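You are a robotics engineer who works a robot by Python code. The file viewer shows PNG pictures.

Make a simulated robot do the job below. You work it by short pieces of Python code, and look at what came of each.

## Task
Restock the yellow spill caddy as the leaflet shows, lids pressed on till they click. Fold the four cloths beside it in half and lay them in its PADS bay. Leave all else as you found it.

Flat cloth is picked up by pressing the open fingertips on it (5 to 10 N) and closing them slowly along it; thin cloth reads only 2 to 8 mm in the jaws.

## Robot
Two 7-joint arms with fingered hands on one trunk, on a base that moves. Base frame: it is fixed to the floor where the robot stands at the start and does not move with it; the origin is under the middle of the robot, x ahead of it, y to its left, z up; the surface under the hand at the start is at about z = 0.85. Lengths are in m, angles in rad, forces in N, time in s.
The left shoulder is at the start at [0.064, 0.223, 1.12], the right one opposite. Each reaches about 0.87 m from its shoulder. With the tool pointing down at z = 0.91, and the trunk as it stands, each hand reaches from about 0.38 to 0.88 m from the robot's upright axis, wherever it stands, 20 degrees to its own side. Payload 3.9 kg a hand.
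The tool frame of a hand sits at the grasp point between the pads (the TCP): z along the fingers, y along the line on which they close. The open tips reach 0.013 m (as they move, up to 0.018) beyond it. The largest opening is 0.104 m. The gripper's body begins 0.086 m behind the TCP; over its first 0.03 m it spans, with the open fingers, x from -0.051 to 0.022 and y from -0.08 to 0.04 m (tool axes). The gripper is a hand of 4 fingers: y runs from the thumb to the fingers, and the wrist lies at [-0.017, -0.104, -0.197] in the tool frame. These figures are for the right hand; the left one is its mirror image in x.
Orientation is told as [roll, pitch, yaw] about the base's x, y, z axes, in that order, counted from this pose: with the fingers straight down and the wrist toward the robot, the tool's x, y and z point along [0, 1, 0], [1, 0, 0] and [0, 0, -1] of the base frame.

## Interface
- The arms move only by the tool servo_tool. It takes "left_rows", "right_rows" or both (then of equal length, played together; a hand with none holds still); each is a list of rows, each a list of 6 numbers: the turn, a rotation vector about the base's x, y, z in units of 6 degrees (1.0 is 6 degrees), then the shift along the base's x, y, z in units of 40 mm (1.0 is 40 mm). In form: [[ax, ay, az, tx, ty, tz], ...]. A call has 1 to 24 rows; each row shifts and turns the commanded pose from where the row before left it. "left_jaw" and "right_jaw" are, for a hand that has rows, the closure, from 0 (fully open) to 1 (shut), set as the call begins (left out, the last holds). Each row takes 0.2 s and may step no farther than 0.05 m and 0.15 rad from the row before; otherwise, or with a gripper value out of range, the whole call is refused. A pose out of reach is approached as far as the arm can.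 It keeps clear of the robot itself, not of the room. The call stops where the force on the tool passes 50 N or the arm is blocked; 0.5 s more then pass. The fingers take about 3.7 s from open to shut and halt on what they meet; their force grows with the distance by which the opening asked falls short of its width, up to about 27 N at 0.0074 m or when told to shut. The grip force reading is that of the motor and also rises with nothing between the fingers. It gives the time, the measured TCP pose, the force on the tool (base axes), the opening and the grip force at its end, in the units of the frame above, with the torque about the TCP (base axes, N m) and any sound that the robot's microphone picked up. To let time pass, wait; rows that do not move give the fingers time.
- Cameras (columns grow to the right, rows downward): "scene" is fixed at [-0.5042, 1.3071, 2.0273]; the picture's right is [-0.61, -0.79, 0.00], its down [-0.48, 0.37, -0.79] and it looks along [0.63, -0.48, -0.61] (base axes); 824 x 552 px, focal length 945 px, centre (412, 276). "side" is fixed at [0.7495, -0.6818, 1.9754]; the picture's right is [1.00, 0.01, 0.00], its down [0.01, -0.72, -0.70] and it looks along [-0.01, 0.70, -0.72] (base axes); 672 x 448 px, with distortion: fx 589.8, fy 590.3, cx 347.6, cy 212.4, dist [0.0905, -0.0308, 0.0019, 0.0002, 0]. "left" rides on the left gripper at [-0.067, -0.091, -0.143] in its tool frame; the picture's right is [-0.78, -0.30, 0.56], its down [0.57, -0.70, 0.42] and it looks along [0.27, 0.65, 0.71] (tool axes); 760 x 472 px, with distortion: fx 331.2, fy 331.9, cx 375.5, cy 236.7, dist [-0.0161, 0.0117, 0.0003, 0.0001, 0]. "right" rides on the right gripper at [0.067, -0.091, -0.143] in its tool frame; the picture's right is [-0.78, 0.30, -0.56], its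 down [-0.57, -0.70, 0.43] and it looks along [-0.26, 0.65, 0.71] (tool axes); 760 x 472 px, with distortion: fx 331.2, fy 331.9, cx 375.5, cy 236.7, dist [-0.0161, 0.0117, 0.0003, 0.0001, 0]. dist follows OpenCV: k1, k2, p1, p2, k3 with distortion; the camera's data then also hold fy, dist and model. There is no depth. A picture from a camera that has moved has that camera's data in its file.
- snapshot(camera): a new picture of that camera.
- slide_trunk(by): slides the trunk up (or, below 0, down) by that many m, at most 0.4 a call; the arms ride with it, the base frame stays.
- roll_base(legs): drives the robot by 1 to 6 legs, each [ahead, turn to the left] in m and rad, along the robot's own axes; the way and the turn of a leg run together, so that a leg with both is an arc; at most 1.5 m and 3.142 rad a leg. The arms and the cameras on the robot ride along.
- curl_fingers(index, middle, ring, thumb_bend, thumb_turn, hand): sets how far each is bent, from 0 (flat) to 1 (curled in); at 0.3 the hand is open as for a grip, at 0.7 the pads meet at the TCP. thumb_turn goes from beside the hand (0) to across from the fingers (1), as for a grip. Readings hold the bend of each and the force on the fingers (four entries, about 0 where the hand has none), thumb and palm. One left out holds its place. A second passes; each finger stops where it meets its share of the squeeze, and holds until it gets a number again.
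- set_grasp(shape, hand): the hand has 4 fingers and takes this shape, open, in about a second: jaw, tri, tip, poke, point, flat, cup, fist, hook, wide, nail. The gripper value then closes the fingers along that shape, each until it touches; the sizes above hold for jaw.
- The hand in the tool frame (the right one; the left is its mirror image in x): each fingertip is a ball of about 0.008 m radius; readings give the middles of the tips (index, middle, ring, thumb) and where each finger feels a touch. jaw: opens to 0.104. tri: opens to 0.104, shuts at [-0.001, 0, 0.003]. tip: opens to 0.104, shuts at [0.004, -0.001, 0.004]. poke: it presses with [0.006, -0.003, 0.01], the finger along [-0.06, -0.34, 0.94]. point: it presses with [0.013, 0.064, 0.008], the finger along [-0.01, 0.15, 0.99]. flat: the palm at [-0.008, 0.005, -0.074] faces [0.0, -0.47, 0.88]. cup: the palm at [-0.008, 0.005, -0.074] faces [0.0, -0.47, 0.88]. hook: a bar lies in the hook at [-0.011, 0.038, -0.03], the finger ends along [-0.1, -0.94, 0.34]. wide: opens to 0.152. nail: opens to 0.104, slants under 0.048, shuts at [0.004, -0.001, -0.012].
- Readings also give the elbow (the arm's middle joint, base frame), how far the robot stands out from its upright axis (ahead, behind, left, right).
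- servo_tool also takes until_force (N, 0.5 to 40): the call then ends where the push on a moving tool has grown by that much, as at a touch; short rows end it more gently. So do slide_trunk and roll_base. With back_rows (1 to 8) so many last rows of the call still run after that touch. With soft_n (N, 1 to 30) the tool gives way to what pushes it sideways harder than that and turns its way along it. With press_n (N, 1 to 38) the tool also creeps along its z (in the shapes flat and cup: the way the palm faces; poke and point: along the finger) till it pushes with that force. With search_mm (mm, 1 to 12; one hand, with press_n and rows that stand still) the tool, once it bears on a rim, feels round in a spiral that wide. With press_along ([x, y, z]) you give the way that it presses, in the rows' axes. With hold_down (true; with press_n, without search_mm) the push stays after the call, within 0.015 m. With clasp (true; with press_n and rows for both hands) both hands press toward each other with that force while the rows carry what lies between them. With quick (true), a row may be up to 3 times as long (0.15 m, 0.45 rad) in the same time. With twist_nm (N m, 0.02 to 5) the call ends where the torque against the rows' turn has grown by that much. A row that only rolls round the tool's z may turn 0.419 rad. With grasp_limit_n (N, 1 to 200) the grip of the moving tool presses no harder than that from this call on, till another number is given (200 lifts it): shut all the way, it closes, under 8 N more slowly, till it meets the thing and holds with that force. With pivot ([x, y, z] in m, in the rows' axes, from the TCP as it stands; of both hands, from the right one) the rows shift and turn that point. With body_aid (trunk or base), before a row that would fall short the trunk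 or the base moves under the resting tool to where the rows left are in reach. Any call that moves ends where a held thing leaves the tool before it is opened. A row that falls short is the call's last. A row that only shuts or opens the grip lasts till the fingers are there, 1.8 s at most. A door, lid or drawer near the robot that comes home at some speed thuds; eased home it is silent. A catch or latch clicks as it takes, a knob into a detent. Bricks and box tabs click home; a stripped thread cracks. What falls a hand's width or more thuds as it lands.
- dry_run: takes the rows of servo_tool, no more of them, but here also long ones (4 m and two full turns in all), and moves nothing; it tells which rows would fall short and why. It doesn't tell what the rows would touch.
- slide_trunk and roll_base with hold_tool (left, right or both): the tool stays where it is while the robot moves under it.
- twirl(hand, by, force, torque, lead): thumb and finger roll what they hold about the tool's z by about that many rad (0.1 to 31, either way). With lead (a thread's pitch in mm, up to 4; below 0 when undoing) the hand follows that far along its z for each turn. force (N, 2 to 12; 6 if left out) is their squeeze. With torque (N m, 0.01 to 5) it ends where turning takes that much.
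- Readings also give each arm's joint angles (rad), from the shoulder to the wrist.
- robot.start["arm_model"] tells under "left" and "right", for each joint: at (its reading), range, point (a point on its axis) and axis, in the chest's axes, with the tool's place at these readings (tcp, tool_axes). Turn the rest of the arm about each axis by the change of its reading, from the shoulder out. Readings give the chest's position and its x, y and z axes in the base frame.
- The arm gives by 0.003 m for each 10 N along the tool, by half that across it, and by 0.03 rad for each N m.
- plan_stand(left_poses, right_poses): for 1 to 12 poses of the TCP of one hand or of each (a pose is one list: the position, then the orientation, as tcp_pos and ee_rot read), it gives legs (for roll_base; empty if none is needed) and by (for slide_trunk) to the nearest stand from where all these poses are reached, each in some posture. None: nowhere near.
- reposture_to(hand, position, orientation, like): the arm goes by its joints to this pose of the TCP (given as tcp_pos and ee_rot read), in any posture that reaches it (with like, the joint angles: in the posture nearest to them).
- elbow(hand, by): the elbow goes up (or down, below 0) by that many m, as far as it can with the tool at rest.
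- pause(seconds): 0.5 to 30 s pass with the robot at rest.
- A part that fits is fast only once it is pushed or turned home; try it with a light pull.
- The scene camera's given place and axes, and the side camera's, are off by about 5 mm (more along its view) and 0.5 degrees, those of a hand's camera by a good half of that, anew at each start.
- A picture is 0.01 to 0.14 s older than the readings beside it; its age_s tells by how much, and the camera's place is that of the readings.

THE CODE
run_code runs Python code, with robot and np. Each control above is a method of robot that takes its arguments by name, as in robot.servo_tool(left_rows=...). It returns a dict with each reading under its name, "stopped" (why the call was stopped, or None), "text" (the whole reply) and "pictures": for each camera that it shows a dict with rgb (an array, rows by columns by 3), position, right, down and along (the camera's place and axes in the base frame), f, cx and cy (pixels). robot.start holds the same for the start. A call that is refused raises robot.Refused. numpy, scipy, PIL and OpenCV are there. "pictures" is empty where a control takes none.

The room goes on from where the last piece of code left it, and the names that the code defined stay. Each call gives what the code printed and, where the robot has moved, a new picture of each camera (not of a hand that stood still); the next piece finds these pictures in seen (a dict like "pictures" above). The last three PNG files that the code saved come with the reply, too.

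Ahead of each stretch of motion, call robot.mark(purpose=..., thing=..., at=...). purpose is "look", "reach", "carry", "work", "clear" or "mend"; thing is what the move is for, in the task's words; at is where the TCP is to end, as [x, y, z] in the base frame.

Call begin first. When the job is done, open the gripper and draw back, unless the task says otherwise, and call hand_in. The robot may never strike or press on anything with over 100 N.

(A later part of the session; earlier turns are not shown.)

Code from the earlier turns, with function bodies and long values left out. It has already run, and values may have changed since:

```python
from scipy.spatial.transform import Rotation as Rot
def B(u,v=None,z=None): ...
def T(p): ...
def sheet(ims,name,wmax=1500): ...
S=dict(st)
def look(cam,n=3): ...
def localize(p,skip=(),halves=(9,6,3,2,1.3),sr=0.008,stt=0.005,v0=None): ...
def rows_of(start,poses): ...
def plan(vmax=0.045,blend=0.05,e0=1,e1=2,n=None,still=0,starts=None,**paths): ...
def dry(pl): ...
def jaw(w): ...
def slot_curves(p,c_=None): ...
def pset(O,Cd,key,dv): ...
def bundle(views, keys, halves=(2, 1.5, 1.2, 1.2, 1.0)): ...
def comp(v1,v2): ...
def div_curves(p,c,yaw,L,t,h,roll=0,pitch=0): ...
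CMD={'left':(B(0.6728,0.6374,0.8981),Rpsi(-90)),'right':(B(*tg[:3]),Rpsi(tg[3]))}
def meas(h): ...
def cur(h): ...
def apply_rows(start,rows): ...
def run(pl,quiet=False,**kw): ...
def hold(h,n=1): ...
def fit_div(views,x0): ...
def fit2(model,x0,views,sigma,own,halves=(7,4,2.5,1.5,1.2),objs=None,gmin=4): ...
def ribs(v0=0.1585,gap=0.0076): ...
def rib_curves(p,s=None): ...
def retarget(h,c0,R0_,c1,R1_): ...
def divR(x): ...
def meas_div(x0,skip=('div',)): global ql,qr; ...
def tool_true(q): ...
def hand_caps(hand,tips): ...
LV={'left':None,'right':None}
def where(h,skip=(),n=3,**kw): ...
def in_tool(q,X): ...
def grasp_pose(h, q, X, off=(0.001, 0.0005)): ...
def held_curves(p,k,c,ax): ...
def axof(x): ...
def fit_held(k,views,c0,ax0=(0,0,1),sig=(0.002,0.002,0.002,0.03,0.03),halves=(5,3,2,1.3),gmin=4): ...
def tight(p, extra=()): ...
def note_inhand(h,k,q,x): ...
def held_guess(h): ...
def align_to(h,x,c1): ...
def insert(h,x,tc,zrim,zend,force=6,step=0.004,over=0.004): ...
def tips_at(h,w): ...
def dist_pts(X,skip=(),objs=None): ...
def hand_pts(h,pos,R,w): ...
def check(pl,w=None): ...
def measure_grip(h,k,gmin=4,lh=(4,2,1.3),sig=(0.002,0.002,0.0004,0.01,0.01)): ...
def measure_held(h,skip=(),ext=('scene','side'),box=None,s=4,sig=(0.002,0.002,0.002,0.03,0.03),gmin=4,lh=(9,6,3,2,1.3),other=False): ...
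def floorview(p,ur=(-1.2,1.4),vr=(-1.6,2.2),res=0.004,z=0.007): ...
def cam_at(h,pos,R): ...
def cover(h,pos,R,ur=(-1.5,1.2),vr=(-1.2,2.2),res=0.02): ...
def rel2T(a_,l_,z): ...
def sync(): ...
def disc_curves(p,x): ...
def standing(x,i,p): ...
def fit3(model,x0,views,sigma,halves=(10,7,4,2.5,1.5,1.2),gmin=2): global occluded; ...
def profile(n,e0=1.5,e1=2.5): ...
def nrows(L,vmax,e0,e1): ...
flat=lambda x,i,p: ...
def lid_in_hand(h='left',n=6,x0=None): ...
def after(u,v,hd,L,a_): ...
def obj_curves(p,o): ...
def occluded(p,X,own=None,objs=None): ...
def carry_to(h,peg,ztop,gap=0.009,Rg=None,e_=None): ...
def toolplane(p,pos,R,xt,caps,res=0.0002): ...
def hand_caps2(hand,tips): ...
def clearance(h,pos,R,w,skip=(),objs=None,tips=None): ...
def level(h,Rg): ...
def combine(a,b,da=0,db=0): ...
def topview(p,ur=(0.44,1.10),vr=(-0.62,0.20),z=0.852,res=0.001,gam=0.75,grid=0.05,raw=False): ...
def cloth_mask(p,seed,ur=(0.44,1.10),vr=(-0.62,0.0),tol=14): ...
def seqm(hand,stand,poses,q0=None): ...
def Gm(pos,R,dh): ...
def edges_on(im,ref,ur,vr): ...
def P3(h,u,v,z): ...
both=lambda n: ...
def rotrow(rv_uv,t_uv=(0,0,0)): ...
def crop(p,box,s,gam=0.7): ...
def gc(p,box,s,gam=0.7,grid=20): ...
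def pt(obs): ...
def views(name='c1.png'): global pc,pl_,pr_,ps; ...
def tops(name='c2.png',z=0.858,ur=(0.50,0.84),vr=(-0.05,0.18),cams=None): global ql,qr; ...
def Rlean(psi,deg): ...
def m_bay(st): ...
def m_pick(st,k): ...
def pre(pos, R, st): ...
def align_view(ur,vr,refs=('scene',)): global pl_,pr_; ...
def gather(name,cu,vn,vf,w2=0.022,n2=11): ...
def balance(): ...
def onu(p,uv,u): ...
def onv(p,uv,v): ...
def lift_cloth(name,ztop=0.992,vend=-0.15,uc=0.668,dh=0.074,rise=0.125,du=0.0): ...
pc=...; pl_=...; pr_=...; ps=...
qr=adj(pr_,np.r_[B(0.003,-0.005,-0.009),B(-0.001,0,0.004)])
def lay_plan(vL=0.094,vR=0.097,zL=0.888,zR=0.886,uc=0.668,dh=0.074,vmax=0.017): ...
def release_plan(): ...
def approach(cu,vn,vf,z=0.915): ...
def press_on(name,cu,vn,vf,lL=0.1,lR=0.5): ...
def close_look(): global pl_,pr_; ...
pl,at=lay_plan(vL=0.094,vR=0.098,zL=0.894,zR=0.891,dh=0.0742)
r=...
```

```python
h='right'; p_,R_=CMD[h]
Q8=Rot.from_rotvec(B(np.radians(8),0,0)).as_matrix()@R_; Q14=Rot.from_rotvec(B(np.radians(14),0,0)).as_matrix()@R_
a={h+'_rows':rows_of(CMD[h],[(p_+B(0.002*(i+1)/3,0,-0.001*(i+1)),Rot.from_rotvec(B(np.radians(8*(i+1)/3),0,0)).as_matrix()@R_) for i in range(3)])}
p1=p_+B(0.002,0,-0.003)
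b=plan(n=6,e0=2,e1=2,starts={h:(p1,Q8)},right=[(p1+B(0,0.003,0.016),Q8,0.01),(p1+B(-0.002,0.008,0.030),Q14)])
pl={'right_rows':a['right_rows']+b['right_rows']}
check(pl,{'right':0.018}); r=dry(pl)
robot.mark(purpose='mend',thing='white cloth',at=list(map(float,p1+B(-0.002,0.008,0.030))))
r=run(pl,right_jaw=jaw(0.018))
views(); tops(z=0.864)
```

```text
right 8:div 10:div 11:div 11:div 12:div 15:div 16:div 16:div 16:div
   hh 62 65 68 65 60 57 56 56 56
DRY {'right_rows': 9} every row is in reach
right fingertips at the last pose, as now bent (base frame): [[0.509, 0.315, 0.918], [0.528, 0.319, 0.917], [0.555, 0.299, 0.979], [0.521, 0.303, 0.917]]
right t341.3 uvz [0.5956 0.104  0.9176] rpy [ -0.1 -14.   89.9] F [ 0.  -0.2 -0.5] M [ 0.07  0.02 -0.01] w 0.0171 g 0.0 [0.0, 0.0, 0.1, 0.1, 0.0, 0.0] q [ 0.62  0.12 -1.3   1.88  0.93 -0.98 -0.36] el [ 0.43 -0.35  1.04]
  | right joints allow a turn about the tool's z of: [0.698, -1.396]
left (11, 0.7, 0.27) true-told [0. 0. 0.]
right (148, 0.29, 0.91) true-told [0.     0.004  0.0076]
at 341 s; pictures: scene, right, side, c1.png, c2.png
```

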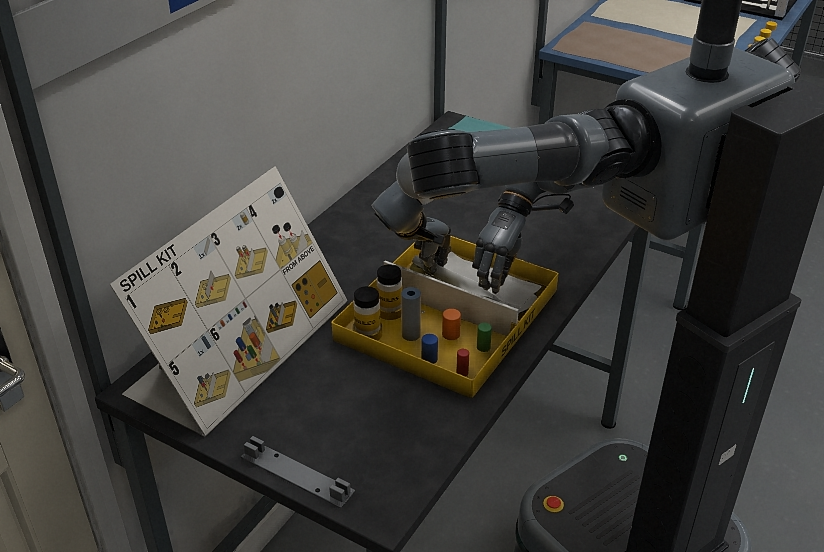

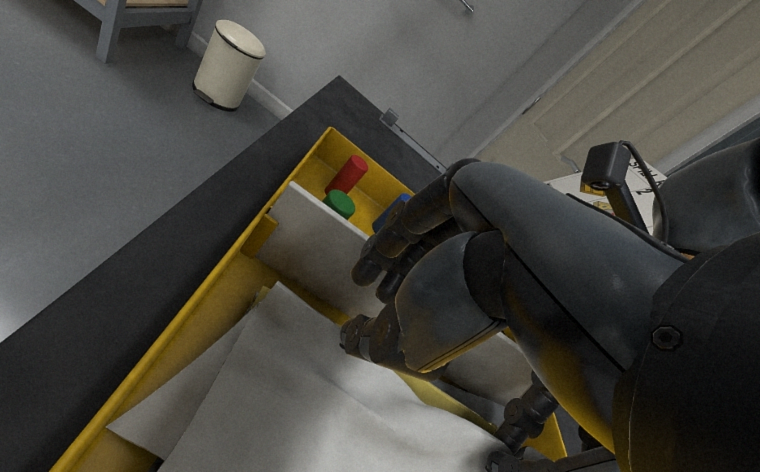

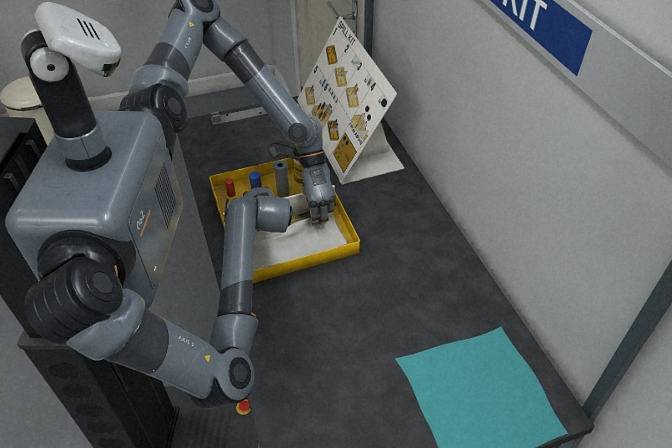

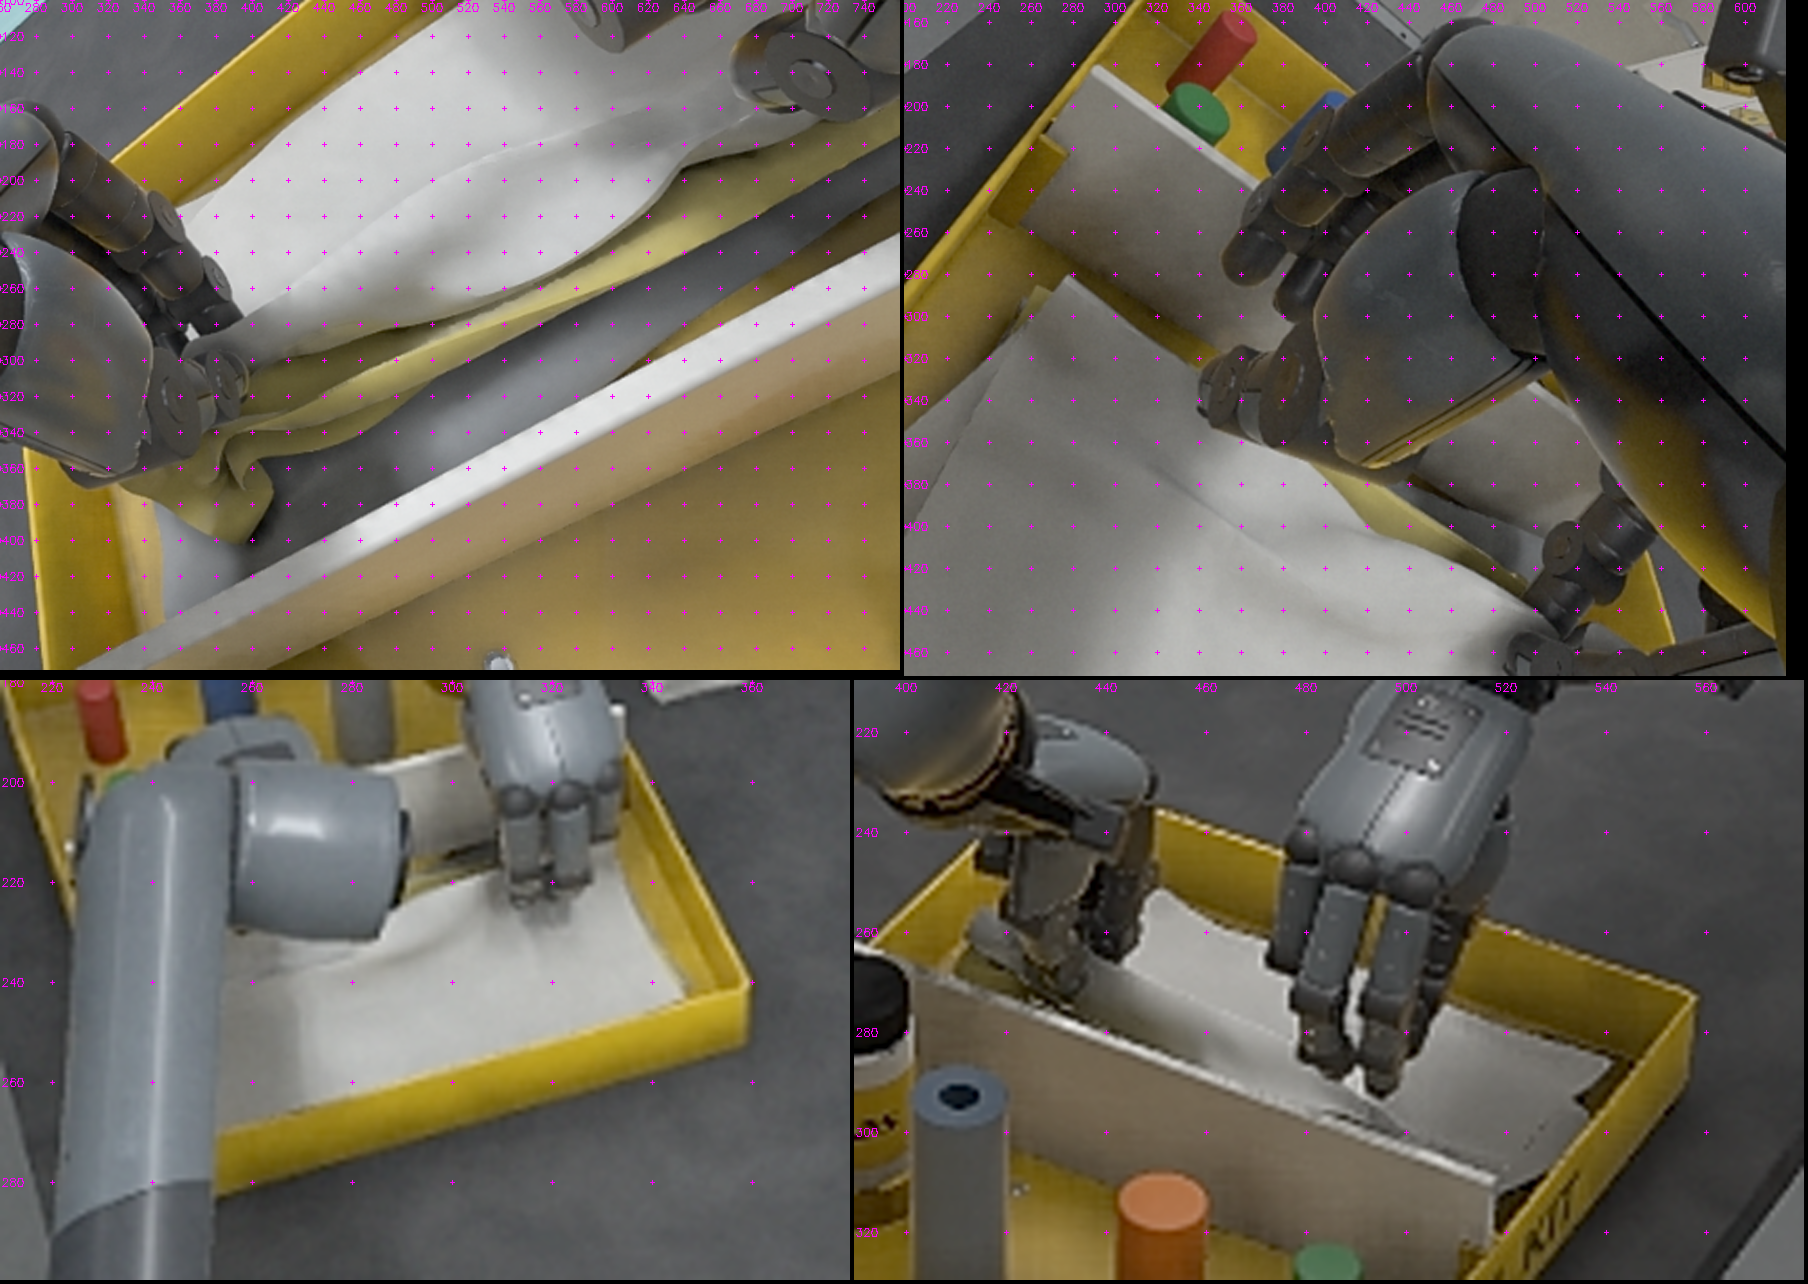

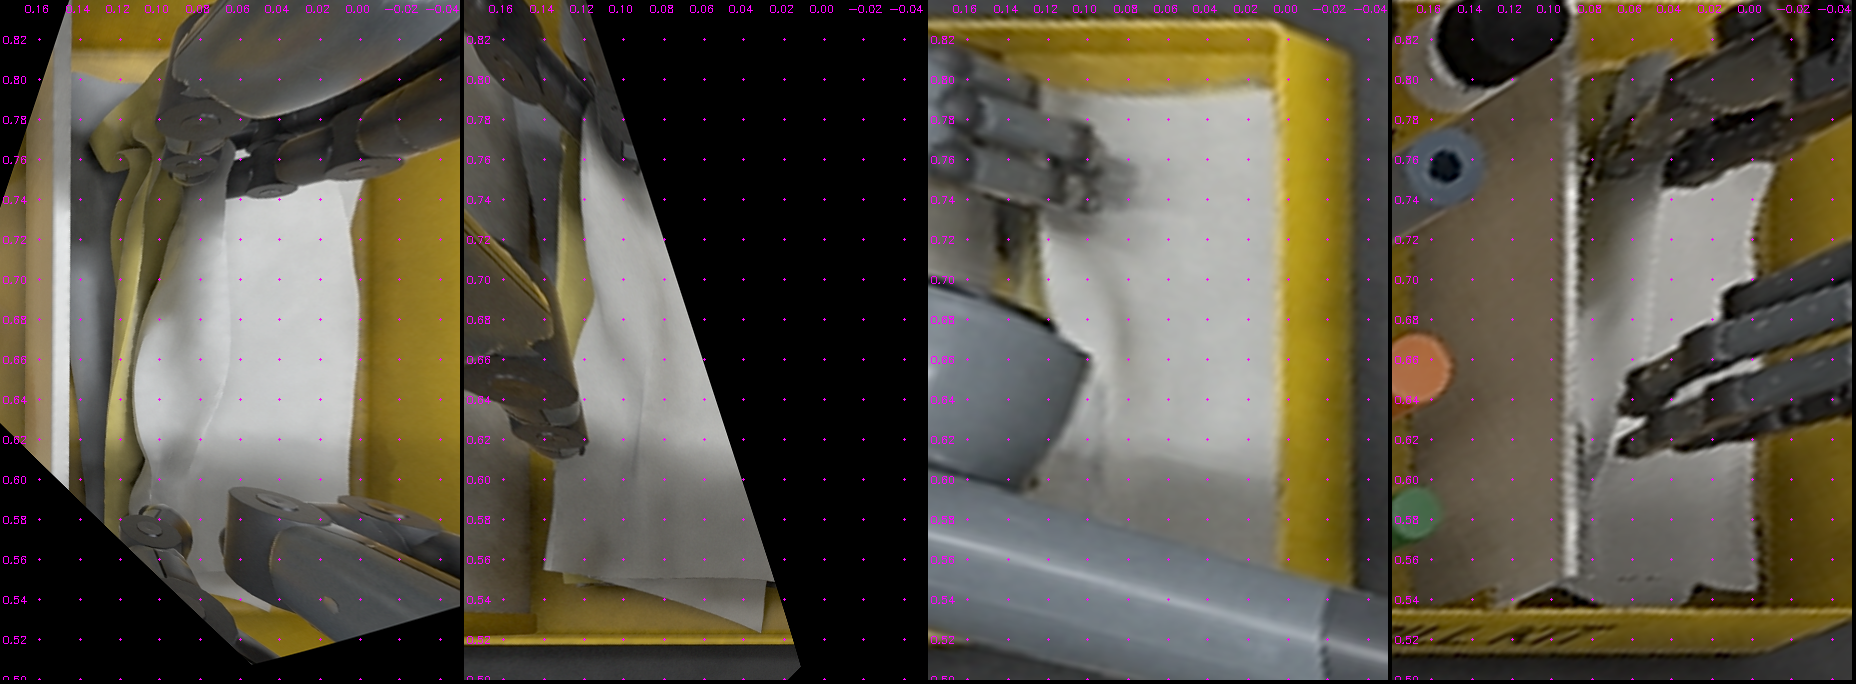

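```python
h='right'
g=(B(0.588,0.072,0.886),Rlean(90,14))
print(np.round(Rot.from_matrix(g[1]@CMD[h][1].T).as_rotvec(degrees=True),1))
pl=plan(vmax=0.012,e0=1,e1=2,right=[(B(0.590,0.080,0.905),g[1],0.012),g])
check(pl,{'right':0.018})
robot.mark(purpose='mend',thing='white cloth',at=list(map(float,B(0.588,0.072,0.879))))
r=run(pl)
F0=T(S['right_wrist_force']); print(F0)
r=run({'right_rows':[rotrow((0,0,0),(0,0,-0.001))]*10},until_force=0.6)
print(r['stopped'],T(S['right_wrist_force'])-F0)
views()
```

```text
[-0. -0.  0.]
   right 20:div 28 34 36 38 39
   hh 61 71 78 80 80 80
right t342.8 uvz [0.5879 0.0724 0.8858] rpy [  0.  -14.   89.9] F [ 0.1 -0.  -0.3] M [0.02 0.03 0.  ] w 0.0171 g 0.1 [0.0, 0.1, 0.0, 0.1, 0.0, 0.0] q [ 0.57  0.23 -1.32  1.92  0.95 -0.93 -0.44] el [ 0.41 -0.37  1.03]
  | right joints allow a turn about the tool's z of: [1.396, -1.92]
[ 0.0935 -0.0353 -0.3   ]
STOPPED: stopped in row 6 (right hand): the force on the tool changed by as much as was asked; the commanded pose now lies on the row's line, as far along as the tool got
right t344.5 uvz [0.5878 0.0722 0.8824] rpy [ -0.1 -14.   89.9] F [-0.1  0.  -0.3] M [0.03 0.01 0.  ] w 0.0171 g 0.0 [0.0, 0.0, 0.0, 0.1, 0.0, 0.0] q [ 0.57  0.23 -1.32  1.91  0.95 -0.92 -0.44] el [ 0.41 -0.37  1.03]
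  | right joints allow a turn about the tool's z of: [1.396, -1.92]
  | stopped in row 6 (right hand): the force on the tool changed by as much as was asked; the commanded pose now lies on the row's line, as far along as the tool got
  (right: aim taken from the reading; it differed by [-0.0002  0.0002  0.0064])
stopped in row 6 (right hand): the force on the tool changed by as much as was asked; the commanded pose now lies on the row's line, as far along as the tool got [-0.1871  0.0707  0.    ]
at 345 s; pictures: scene, right, side, c1.png
```

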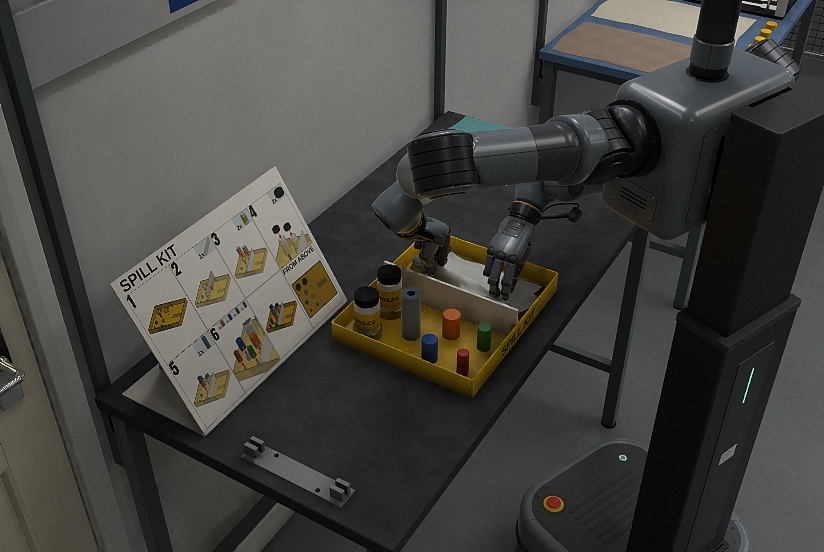

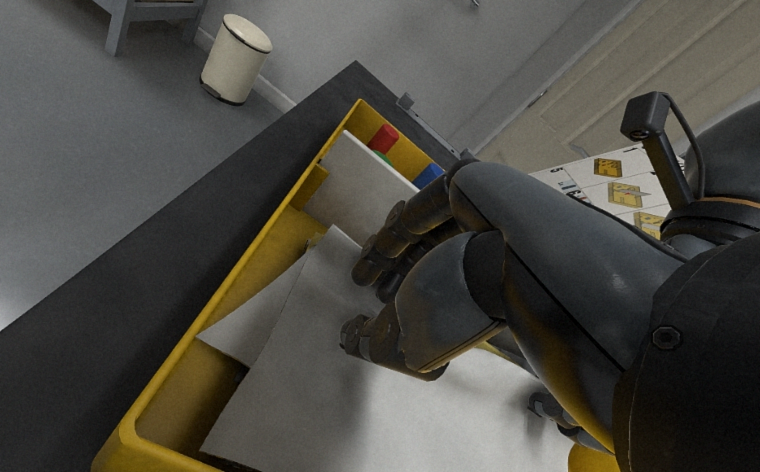

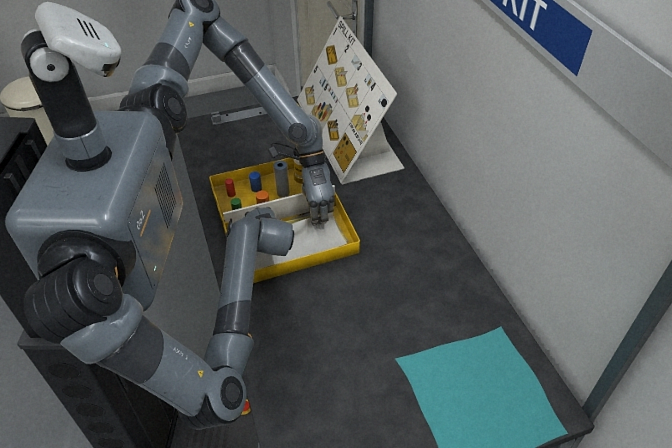

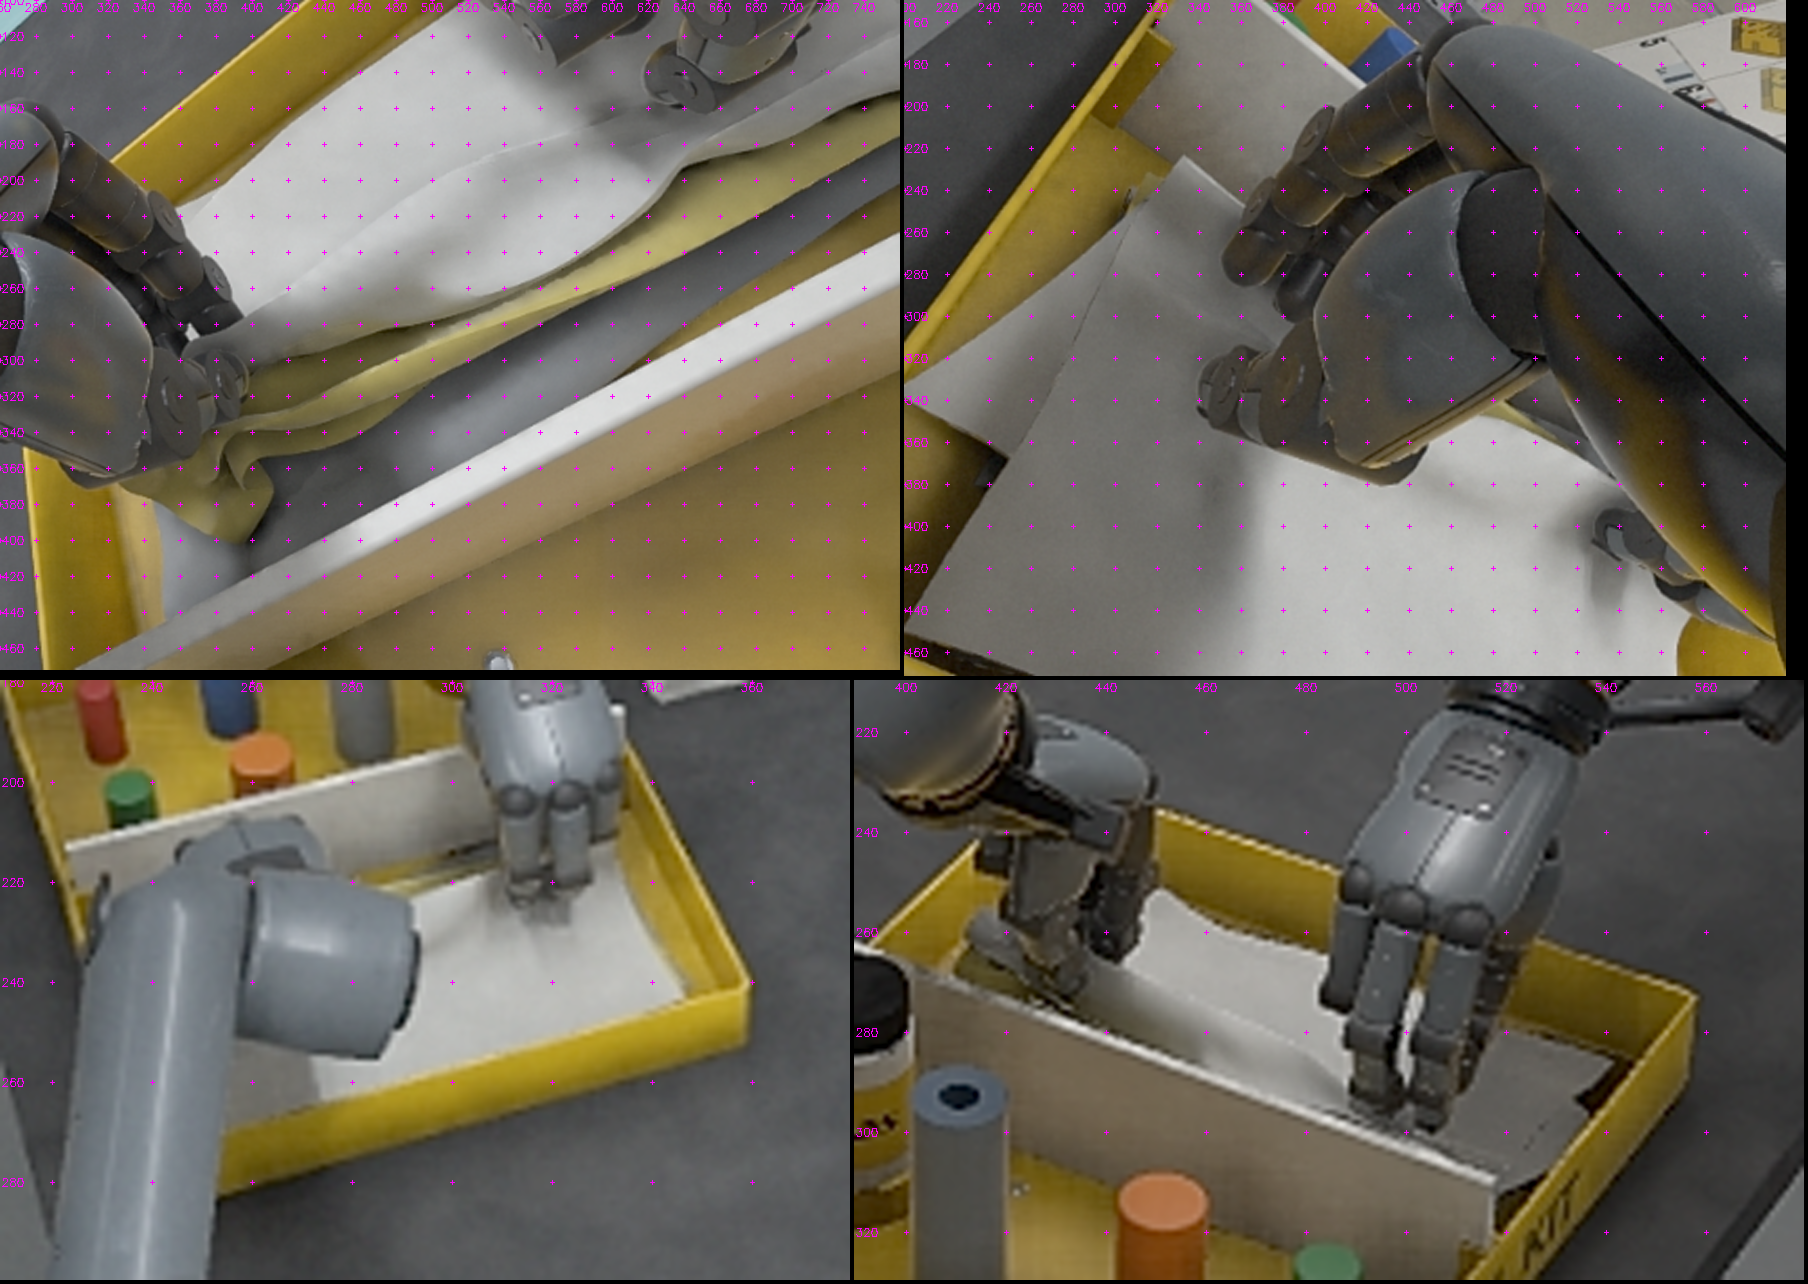

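```python
qr_old=qr; pr_old=qr
tops(z=0.862)
sheet([gc(qr_old,(90,260,330,472),4),gc(qr,(170,200,420,472),3.6)],'c3.png',1900)
```

```text
left (7, 0.52, 0.71) true-told [0. 0. 0.]
right (105, 0.24, 0.87) true-told [0.0004 0.0036 0.0086]
at 345 s; pictures: c2.png, c3.png
```

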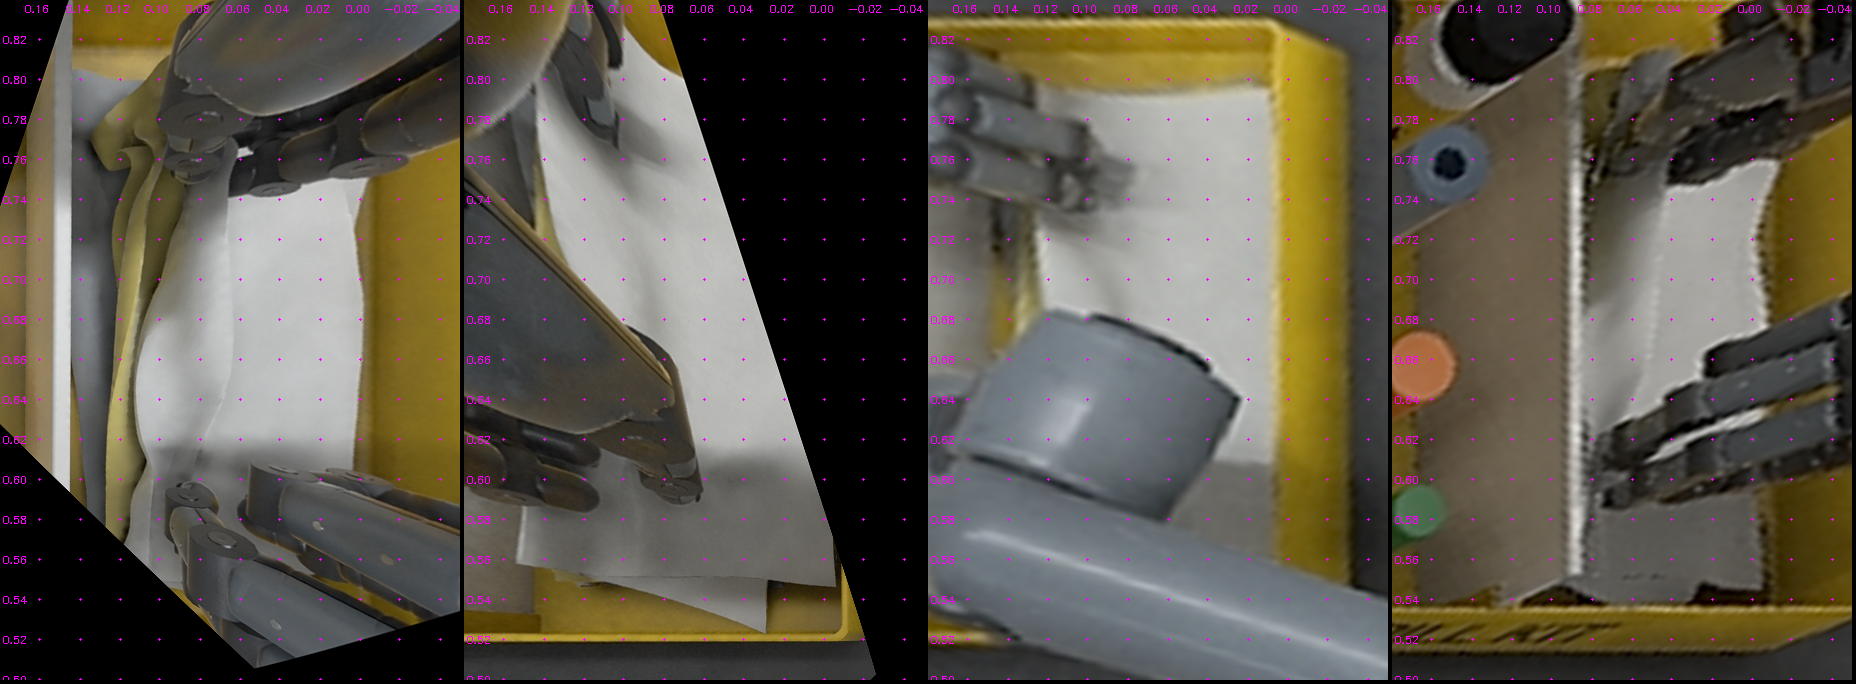

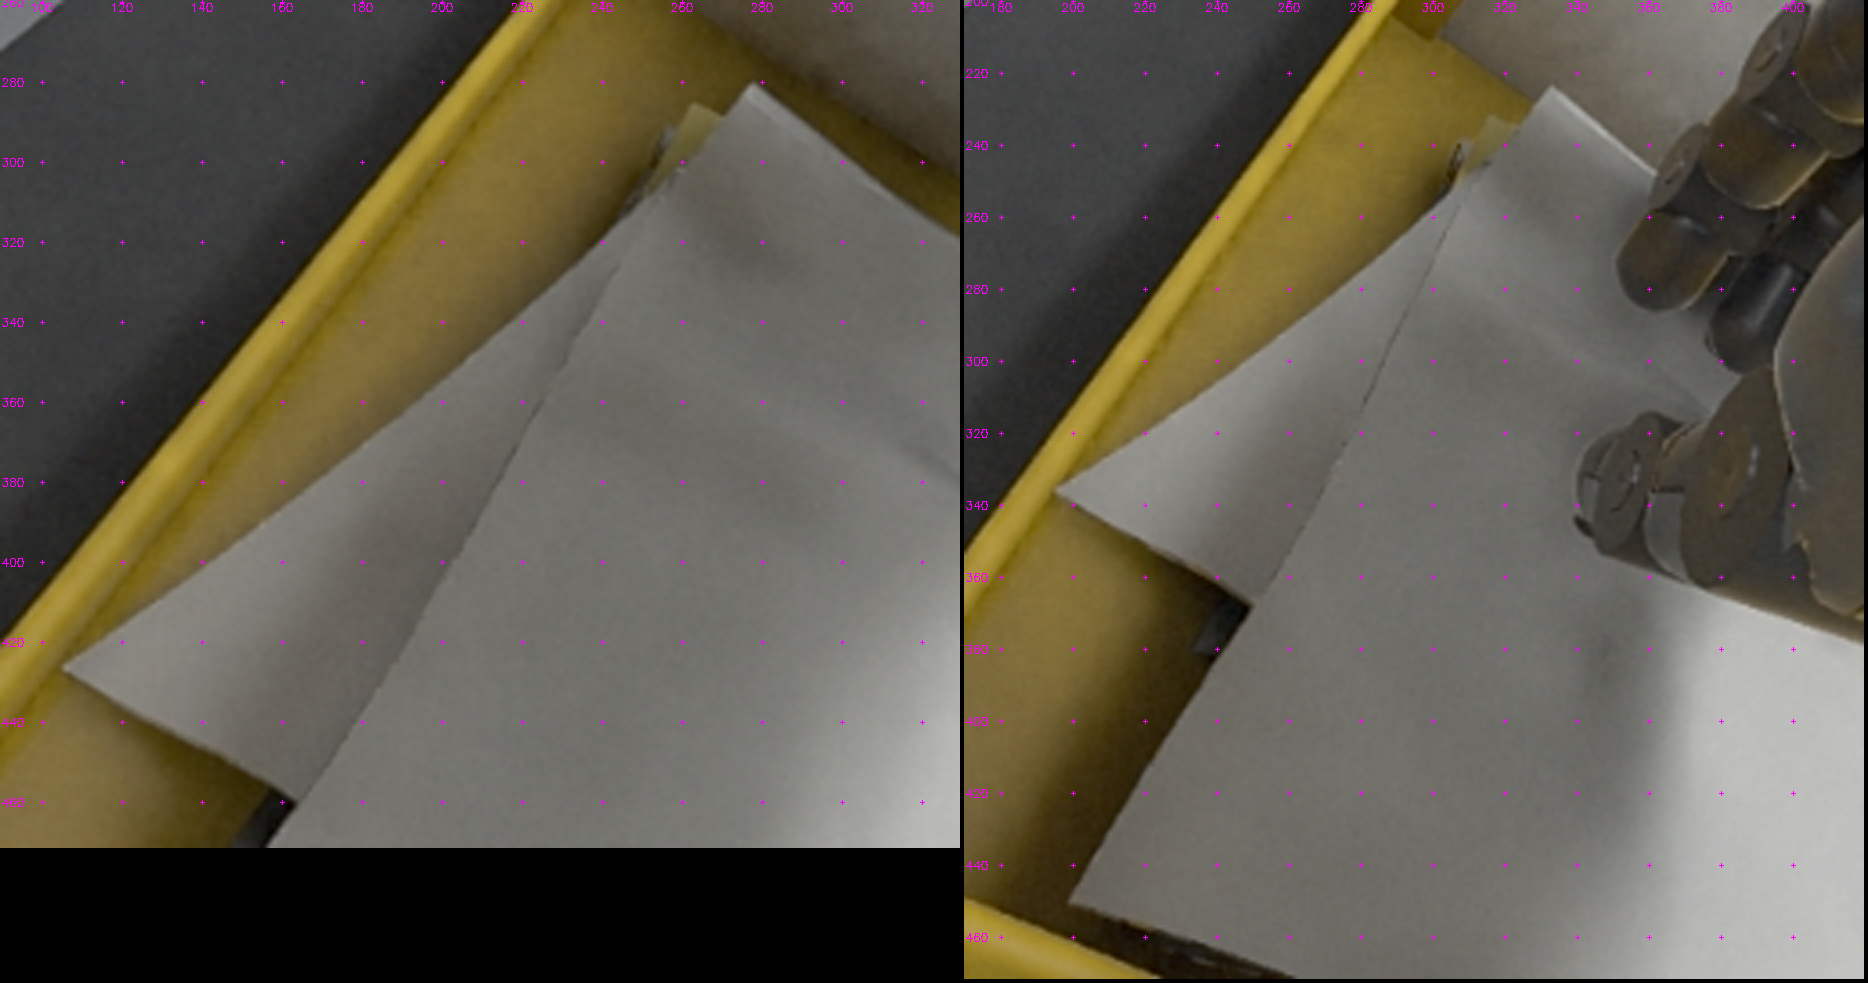

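```python
print('bottom corner'); pt([(qr_old,(105.5,426.3)),(qr,(195,336))])
print('fold end'); pt([(qr_old,(277.5,280.5)),(qr,(333,223.5))])
print('yellow fold end'); pt([(qr_old,(262.5,285.5)),(qr,(316,231.5))])
print('crossing'); pt([(qr_old,(164,460.5)),(qr,(249.7,368.6))])
print('top corner'); pt([(qr,(198.8,450)),(pc,(541,285.8))])
print('thumb',T(qr['tcp']),S['right_fingertips'])
```

```text
bottom corner
[0.5238 0.0353 0.8515] [[0.2, 0.2], [-0.2, -0.2]]
fold end
[0.5522 0.1207 0.8856] [[0.3, 0.3], [-0.3, -0.3]]
yellow fold end
[0.5482 0.1257 0.8688] [[0.4, 0.4], [-0.4, -0.4]]
crossing
[0.5509 0.0302 0.8581] [[0.6, 0.5], [-0.6, -0.5]]
top corner
[ 0.5471 -0.0054  0.8609] [[-0.0, -0.0], [-0.1, -0.0]]
thumb [0.5878 0.0722 0.8824] [[0.0078, 0.0168, 0.0033], [-0.0114, 0.0171, 0.0038], [-0.0294, -0.0074, -0.0542], [0.0002, -0.0177, 0.0035]]
at 345 s; pictures: none, as the robot has not moved
```

```python
F0=T(S['right_wrist_force'])
r=run({'right_rows':[rotrow((0,0,0),(0,0,-0.0012))]*4+[rotrow((0,0,0),(0,0,-0.0008))]*13},until_force=1.3)
print(r['stopped'],T(S['right_wrist_force'])-F0,S['right_fingertips'])
views()
```

```text
STOPPED: stopped in row 15 (right hand): the force on the tool changed by as much as was asked; the commanded pose now lies on the row's line, as far along as the tool got
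right t348.0 uvz [0.5876 0.0717 0.8706] rpy [ -0.1 -14.   89.9] F [ 0.2 -0.4  0.6] M [0.03 0.03 0.01] w 0.0171 g 0.1 [0.0, 0.0, 0.0, 0.0, 0.0, 0.1] q [ 0.56  0.23 -1.33  1.89  0.95 -0.9  -0.47] el [ 0.41 -0.37  1.03]
  | right joints allow a turn about the tool's z of: [1.396, -1.92]
  | stopped in row 15 (right hand): the force on the tool changed by as much as was asked; the commanded pose now lies on the row's line, as far along as the tool got
  (right: aim taken from the reading; it differed by [-0.0002 -0.0005  0.0034])
stopped in row 15 (right hand): the force on the tool changed by as much as was asked; the commanded pose now lies on the row's line, as far along as the tool got [ 0.2681 -0.422   0.9   ] [[0.0078, 0.0168, 0.0033], [-0.0114, 0.0171, 0.0038], [-0.0294, -0.0074, -0.0542], [0.0002, -0.0177, 0.0035]]
at 348 s; pictures: scene, right, side, c1.png
```

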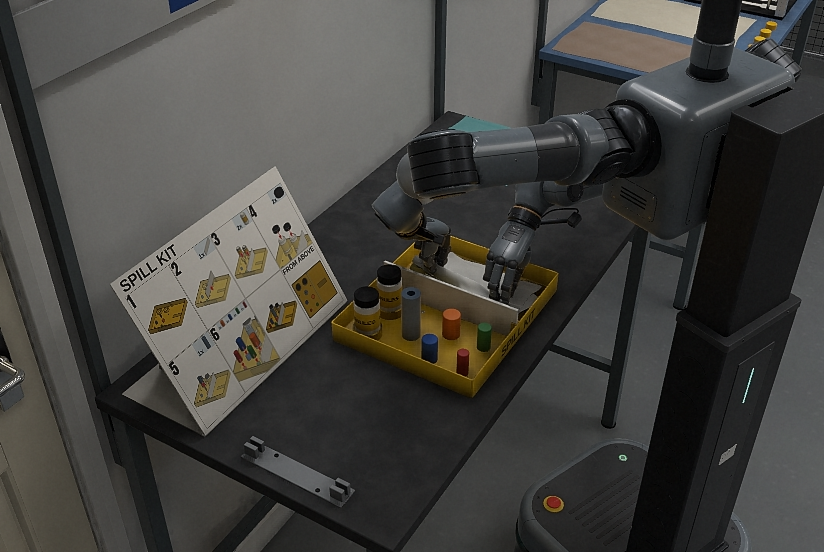

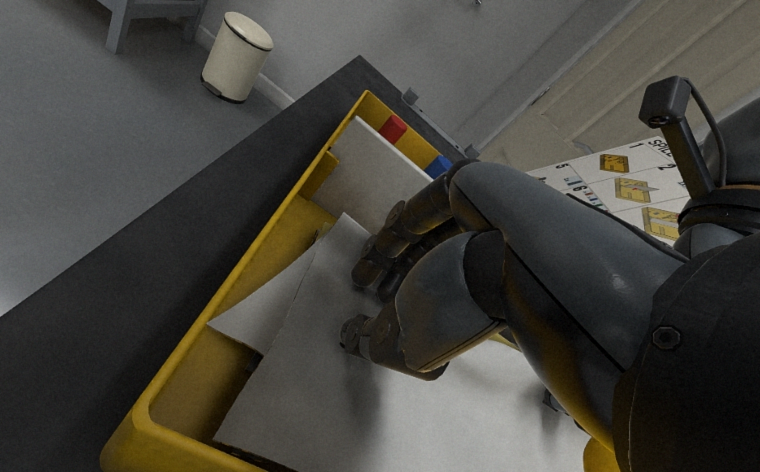

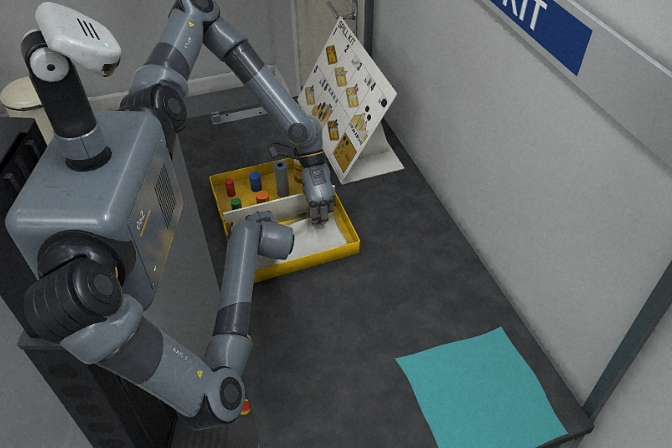

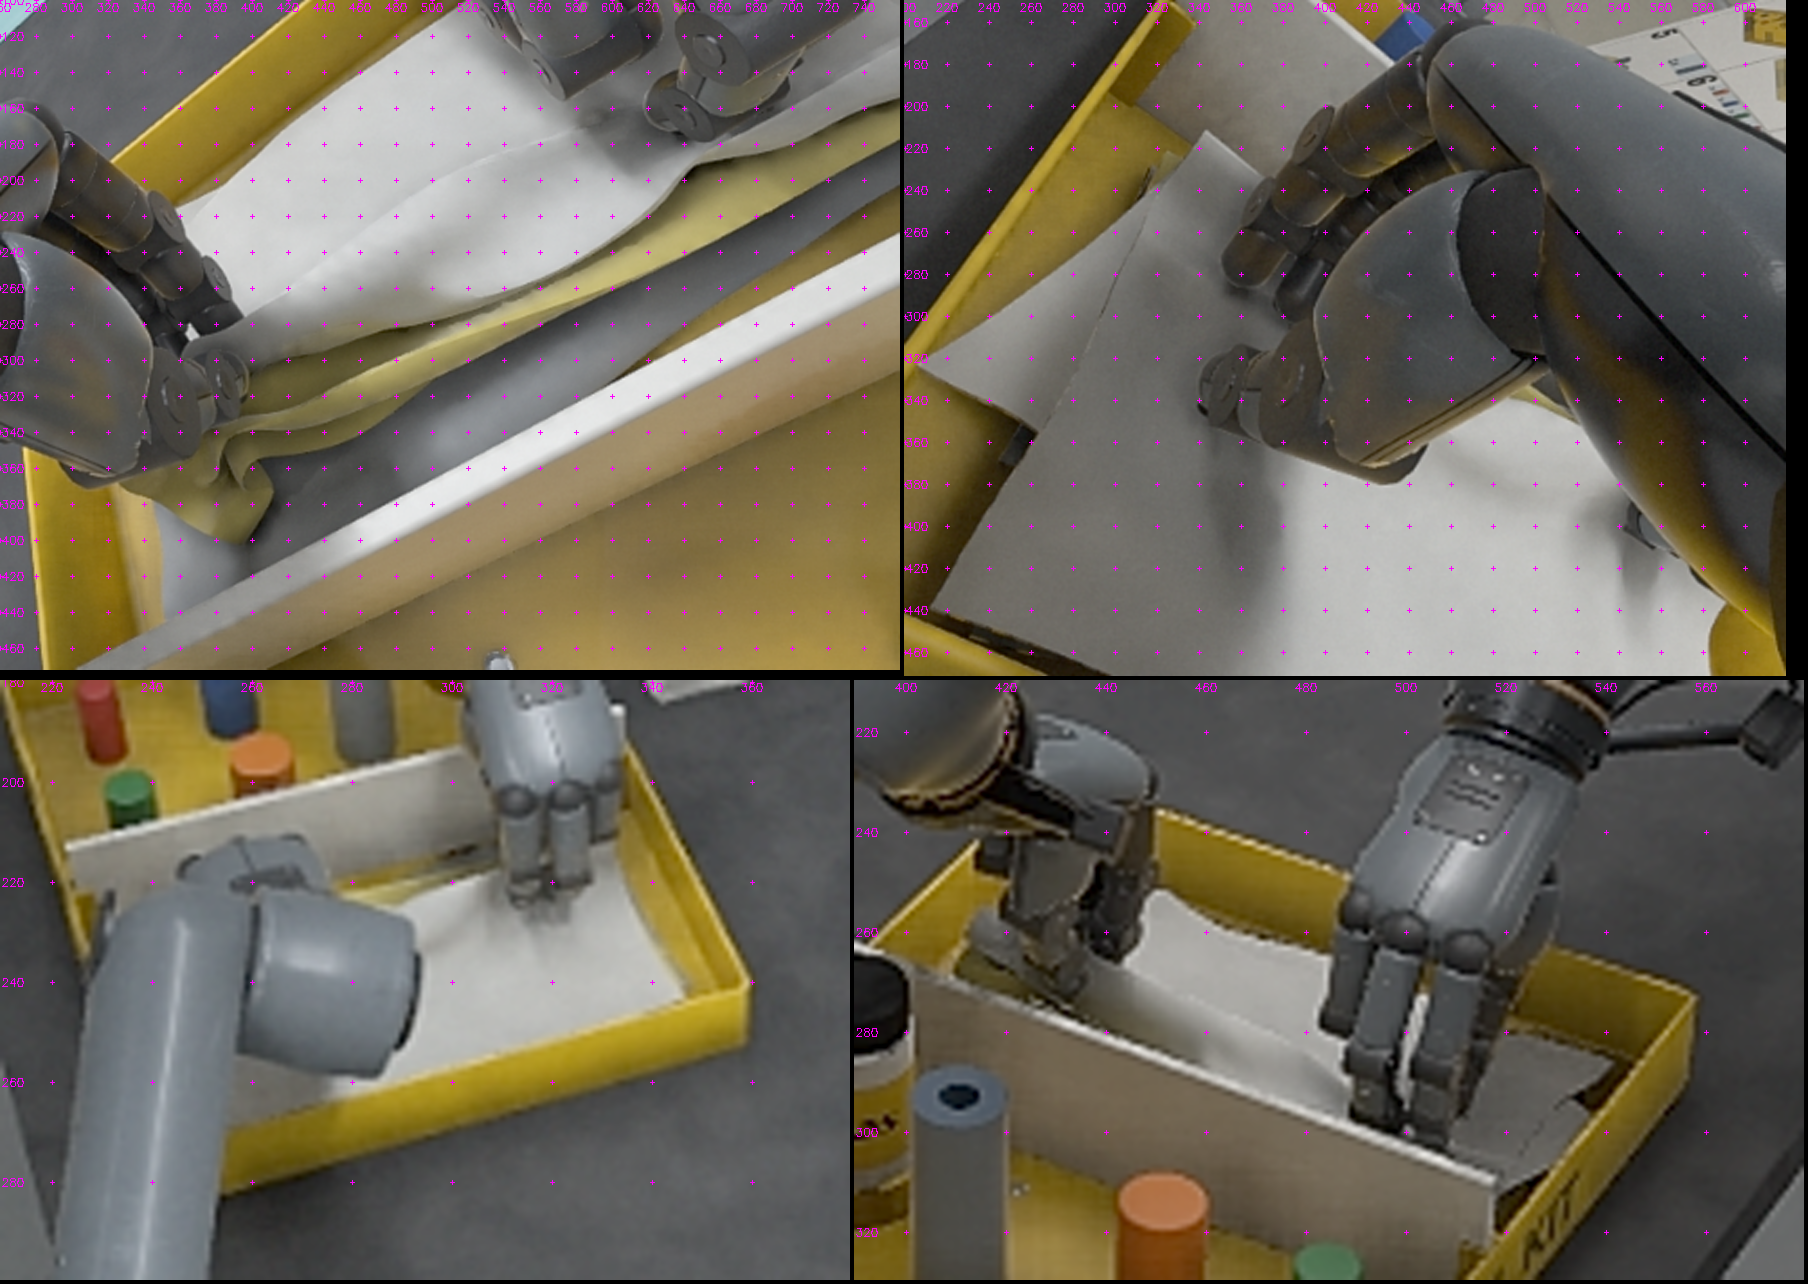

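```python
def near_top(z=0.860):
    q=localize(look('right',4),v0=LV['right']['v'],halves=(9,6,3,2,1.3))
    if q['q'][0]>60: LV['right']=q
    print(q['q'],T(tool_true(q)[0]-q['tcp']))
    return q,topview(q,(0.50,0.66),(-0.04,0.17),z=z,res=0.00035,grid=0.02)
qa,ta=near_top()
robot.mark(purpose='mend',thing='white cloth',at=list(map(float,CMD['right'][0]+B(-0.003,0.030,0.001))))
r=run({'right_rows':[rotrow((0,0,0),(-0.0002*k,0.0013*k,0.00005*k)) for k in (1,2,2,2,2,1)]})
print(T(S['right_wrist_force'])-F0)
qb,tb=near_top()
views(); sheet([ta,tb],'c2.png',1900)
```

```text
(83, 0.21, 0.72) [0.0004 0.0045 0.0056]
right t349.7 uvz [0.5855 0.0848 0.8704] rpy [ -0.1 -14.   89.9] F [ 0.1 -0.1 -0.2] M [0.02 0.02 0.  ] w 0.0213 g 10.2 [0.0, 0.0, 0.0, 0.1, 0.1, 0.0] q [ 0.56  0.19 -1.35  1.86  0.93 -0.9  -0.45] el [ 0.41 -0.36  1.03]
  | right joints allow a turn about the tool's z of: [1.396, -1.571]
[ 0.1517 -0.1642  0.1   ]
(79, 0.31, 0.76) [0.0003 0.0049 0.0055]
at 350 s; pictures: scene, right, side, c1.png, c2.png
```

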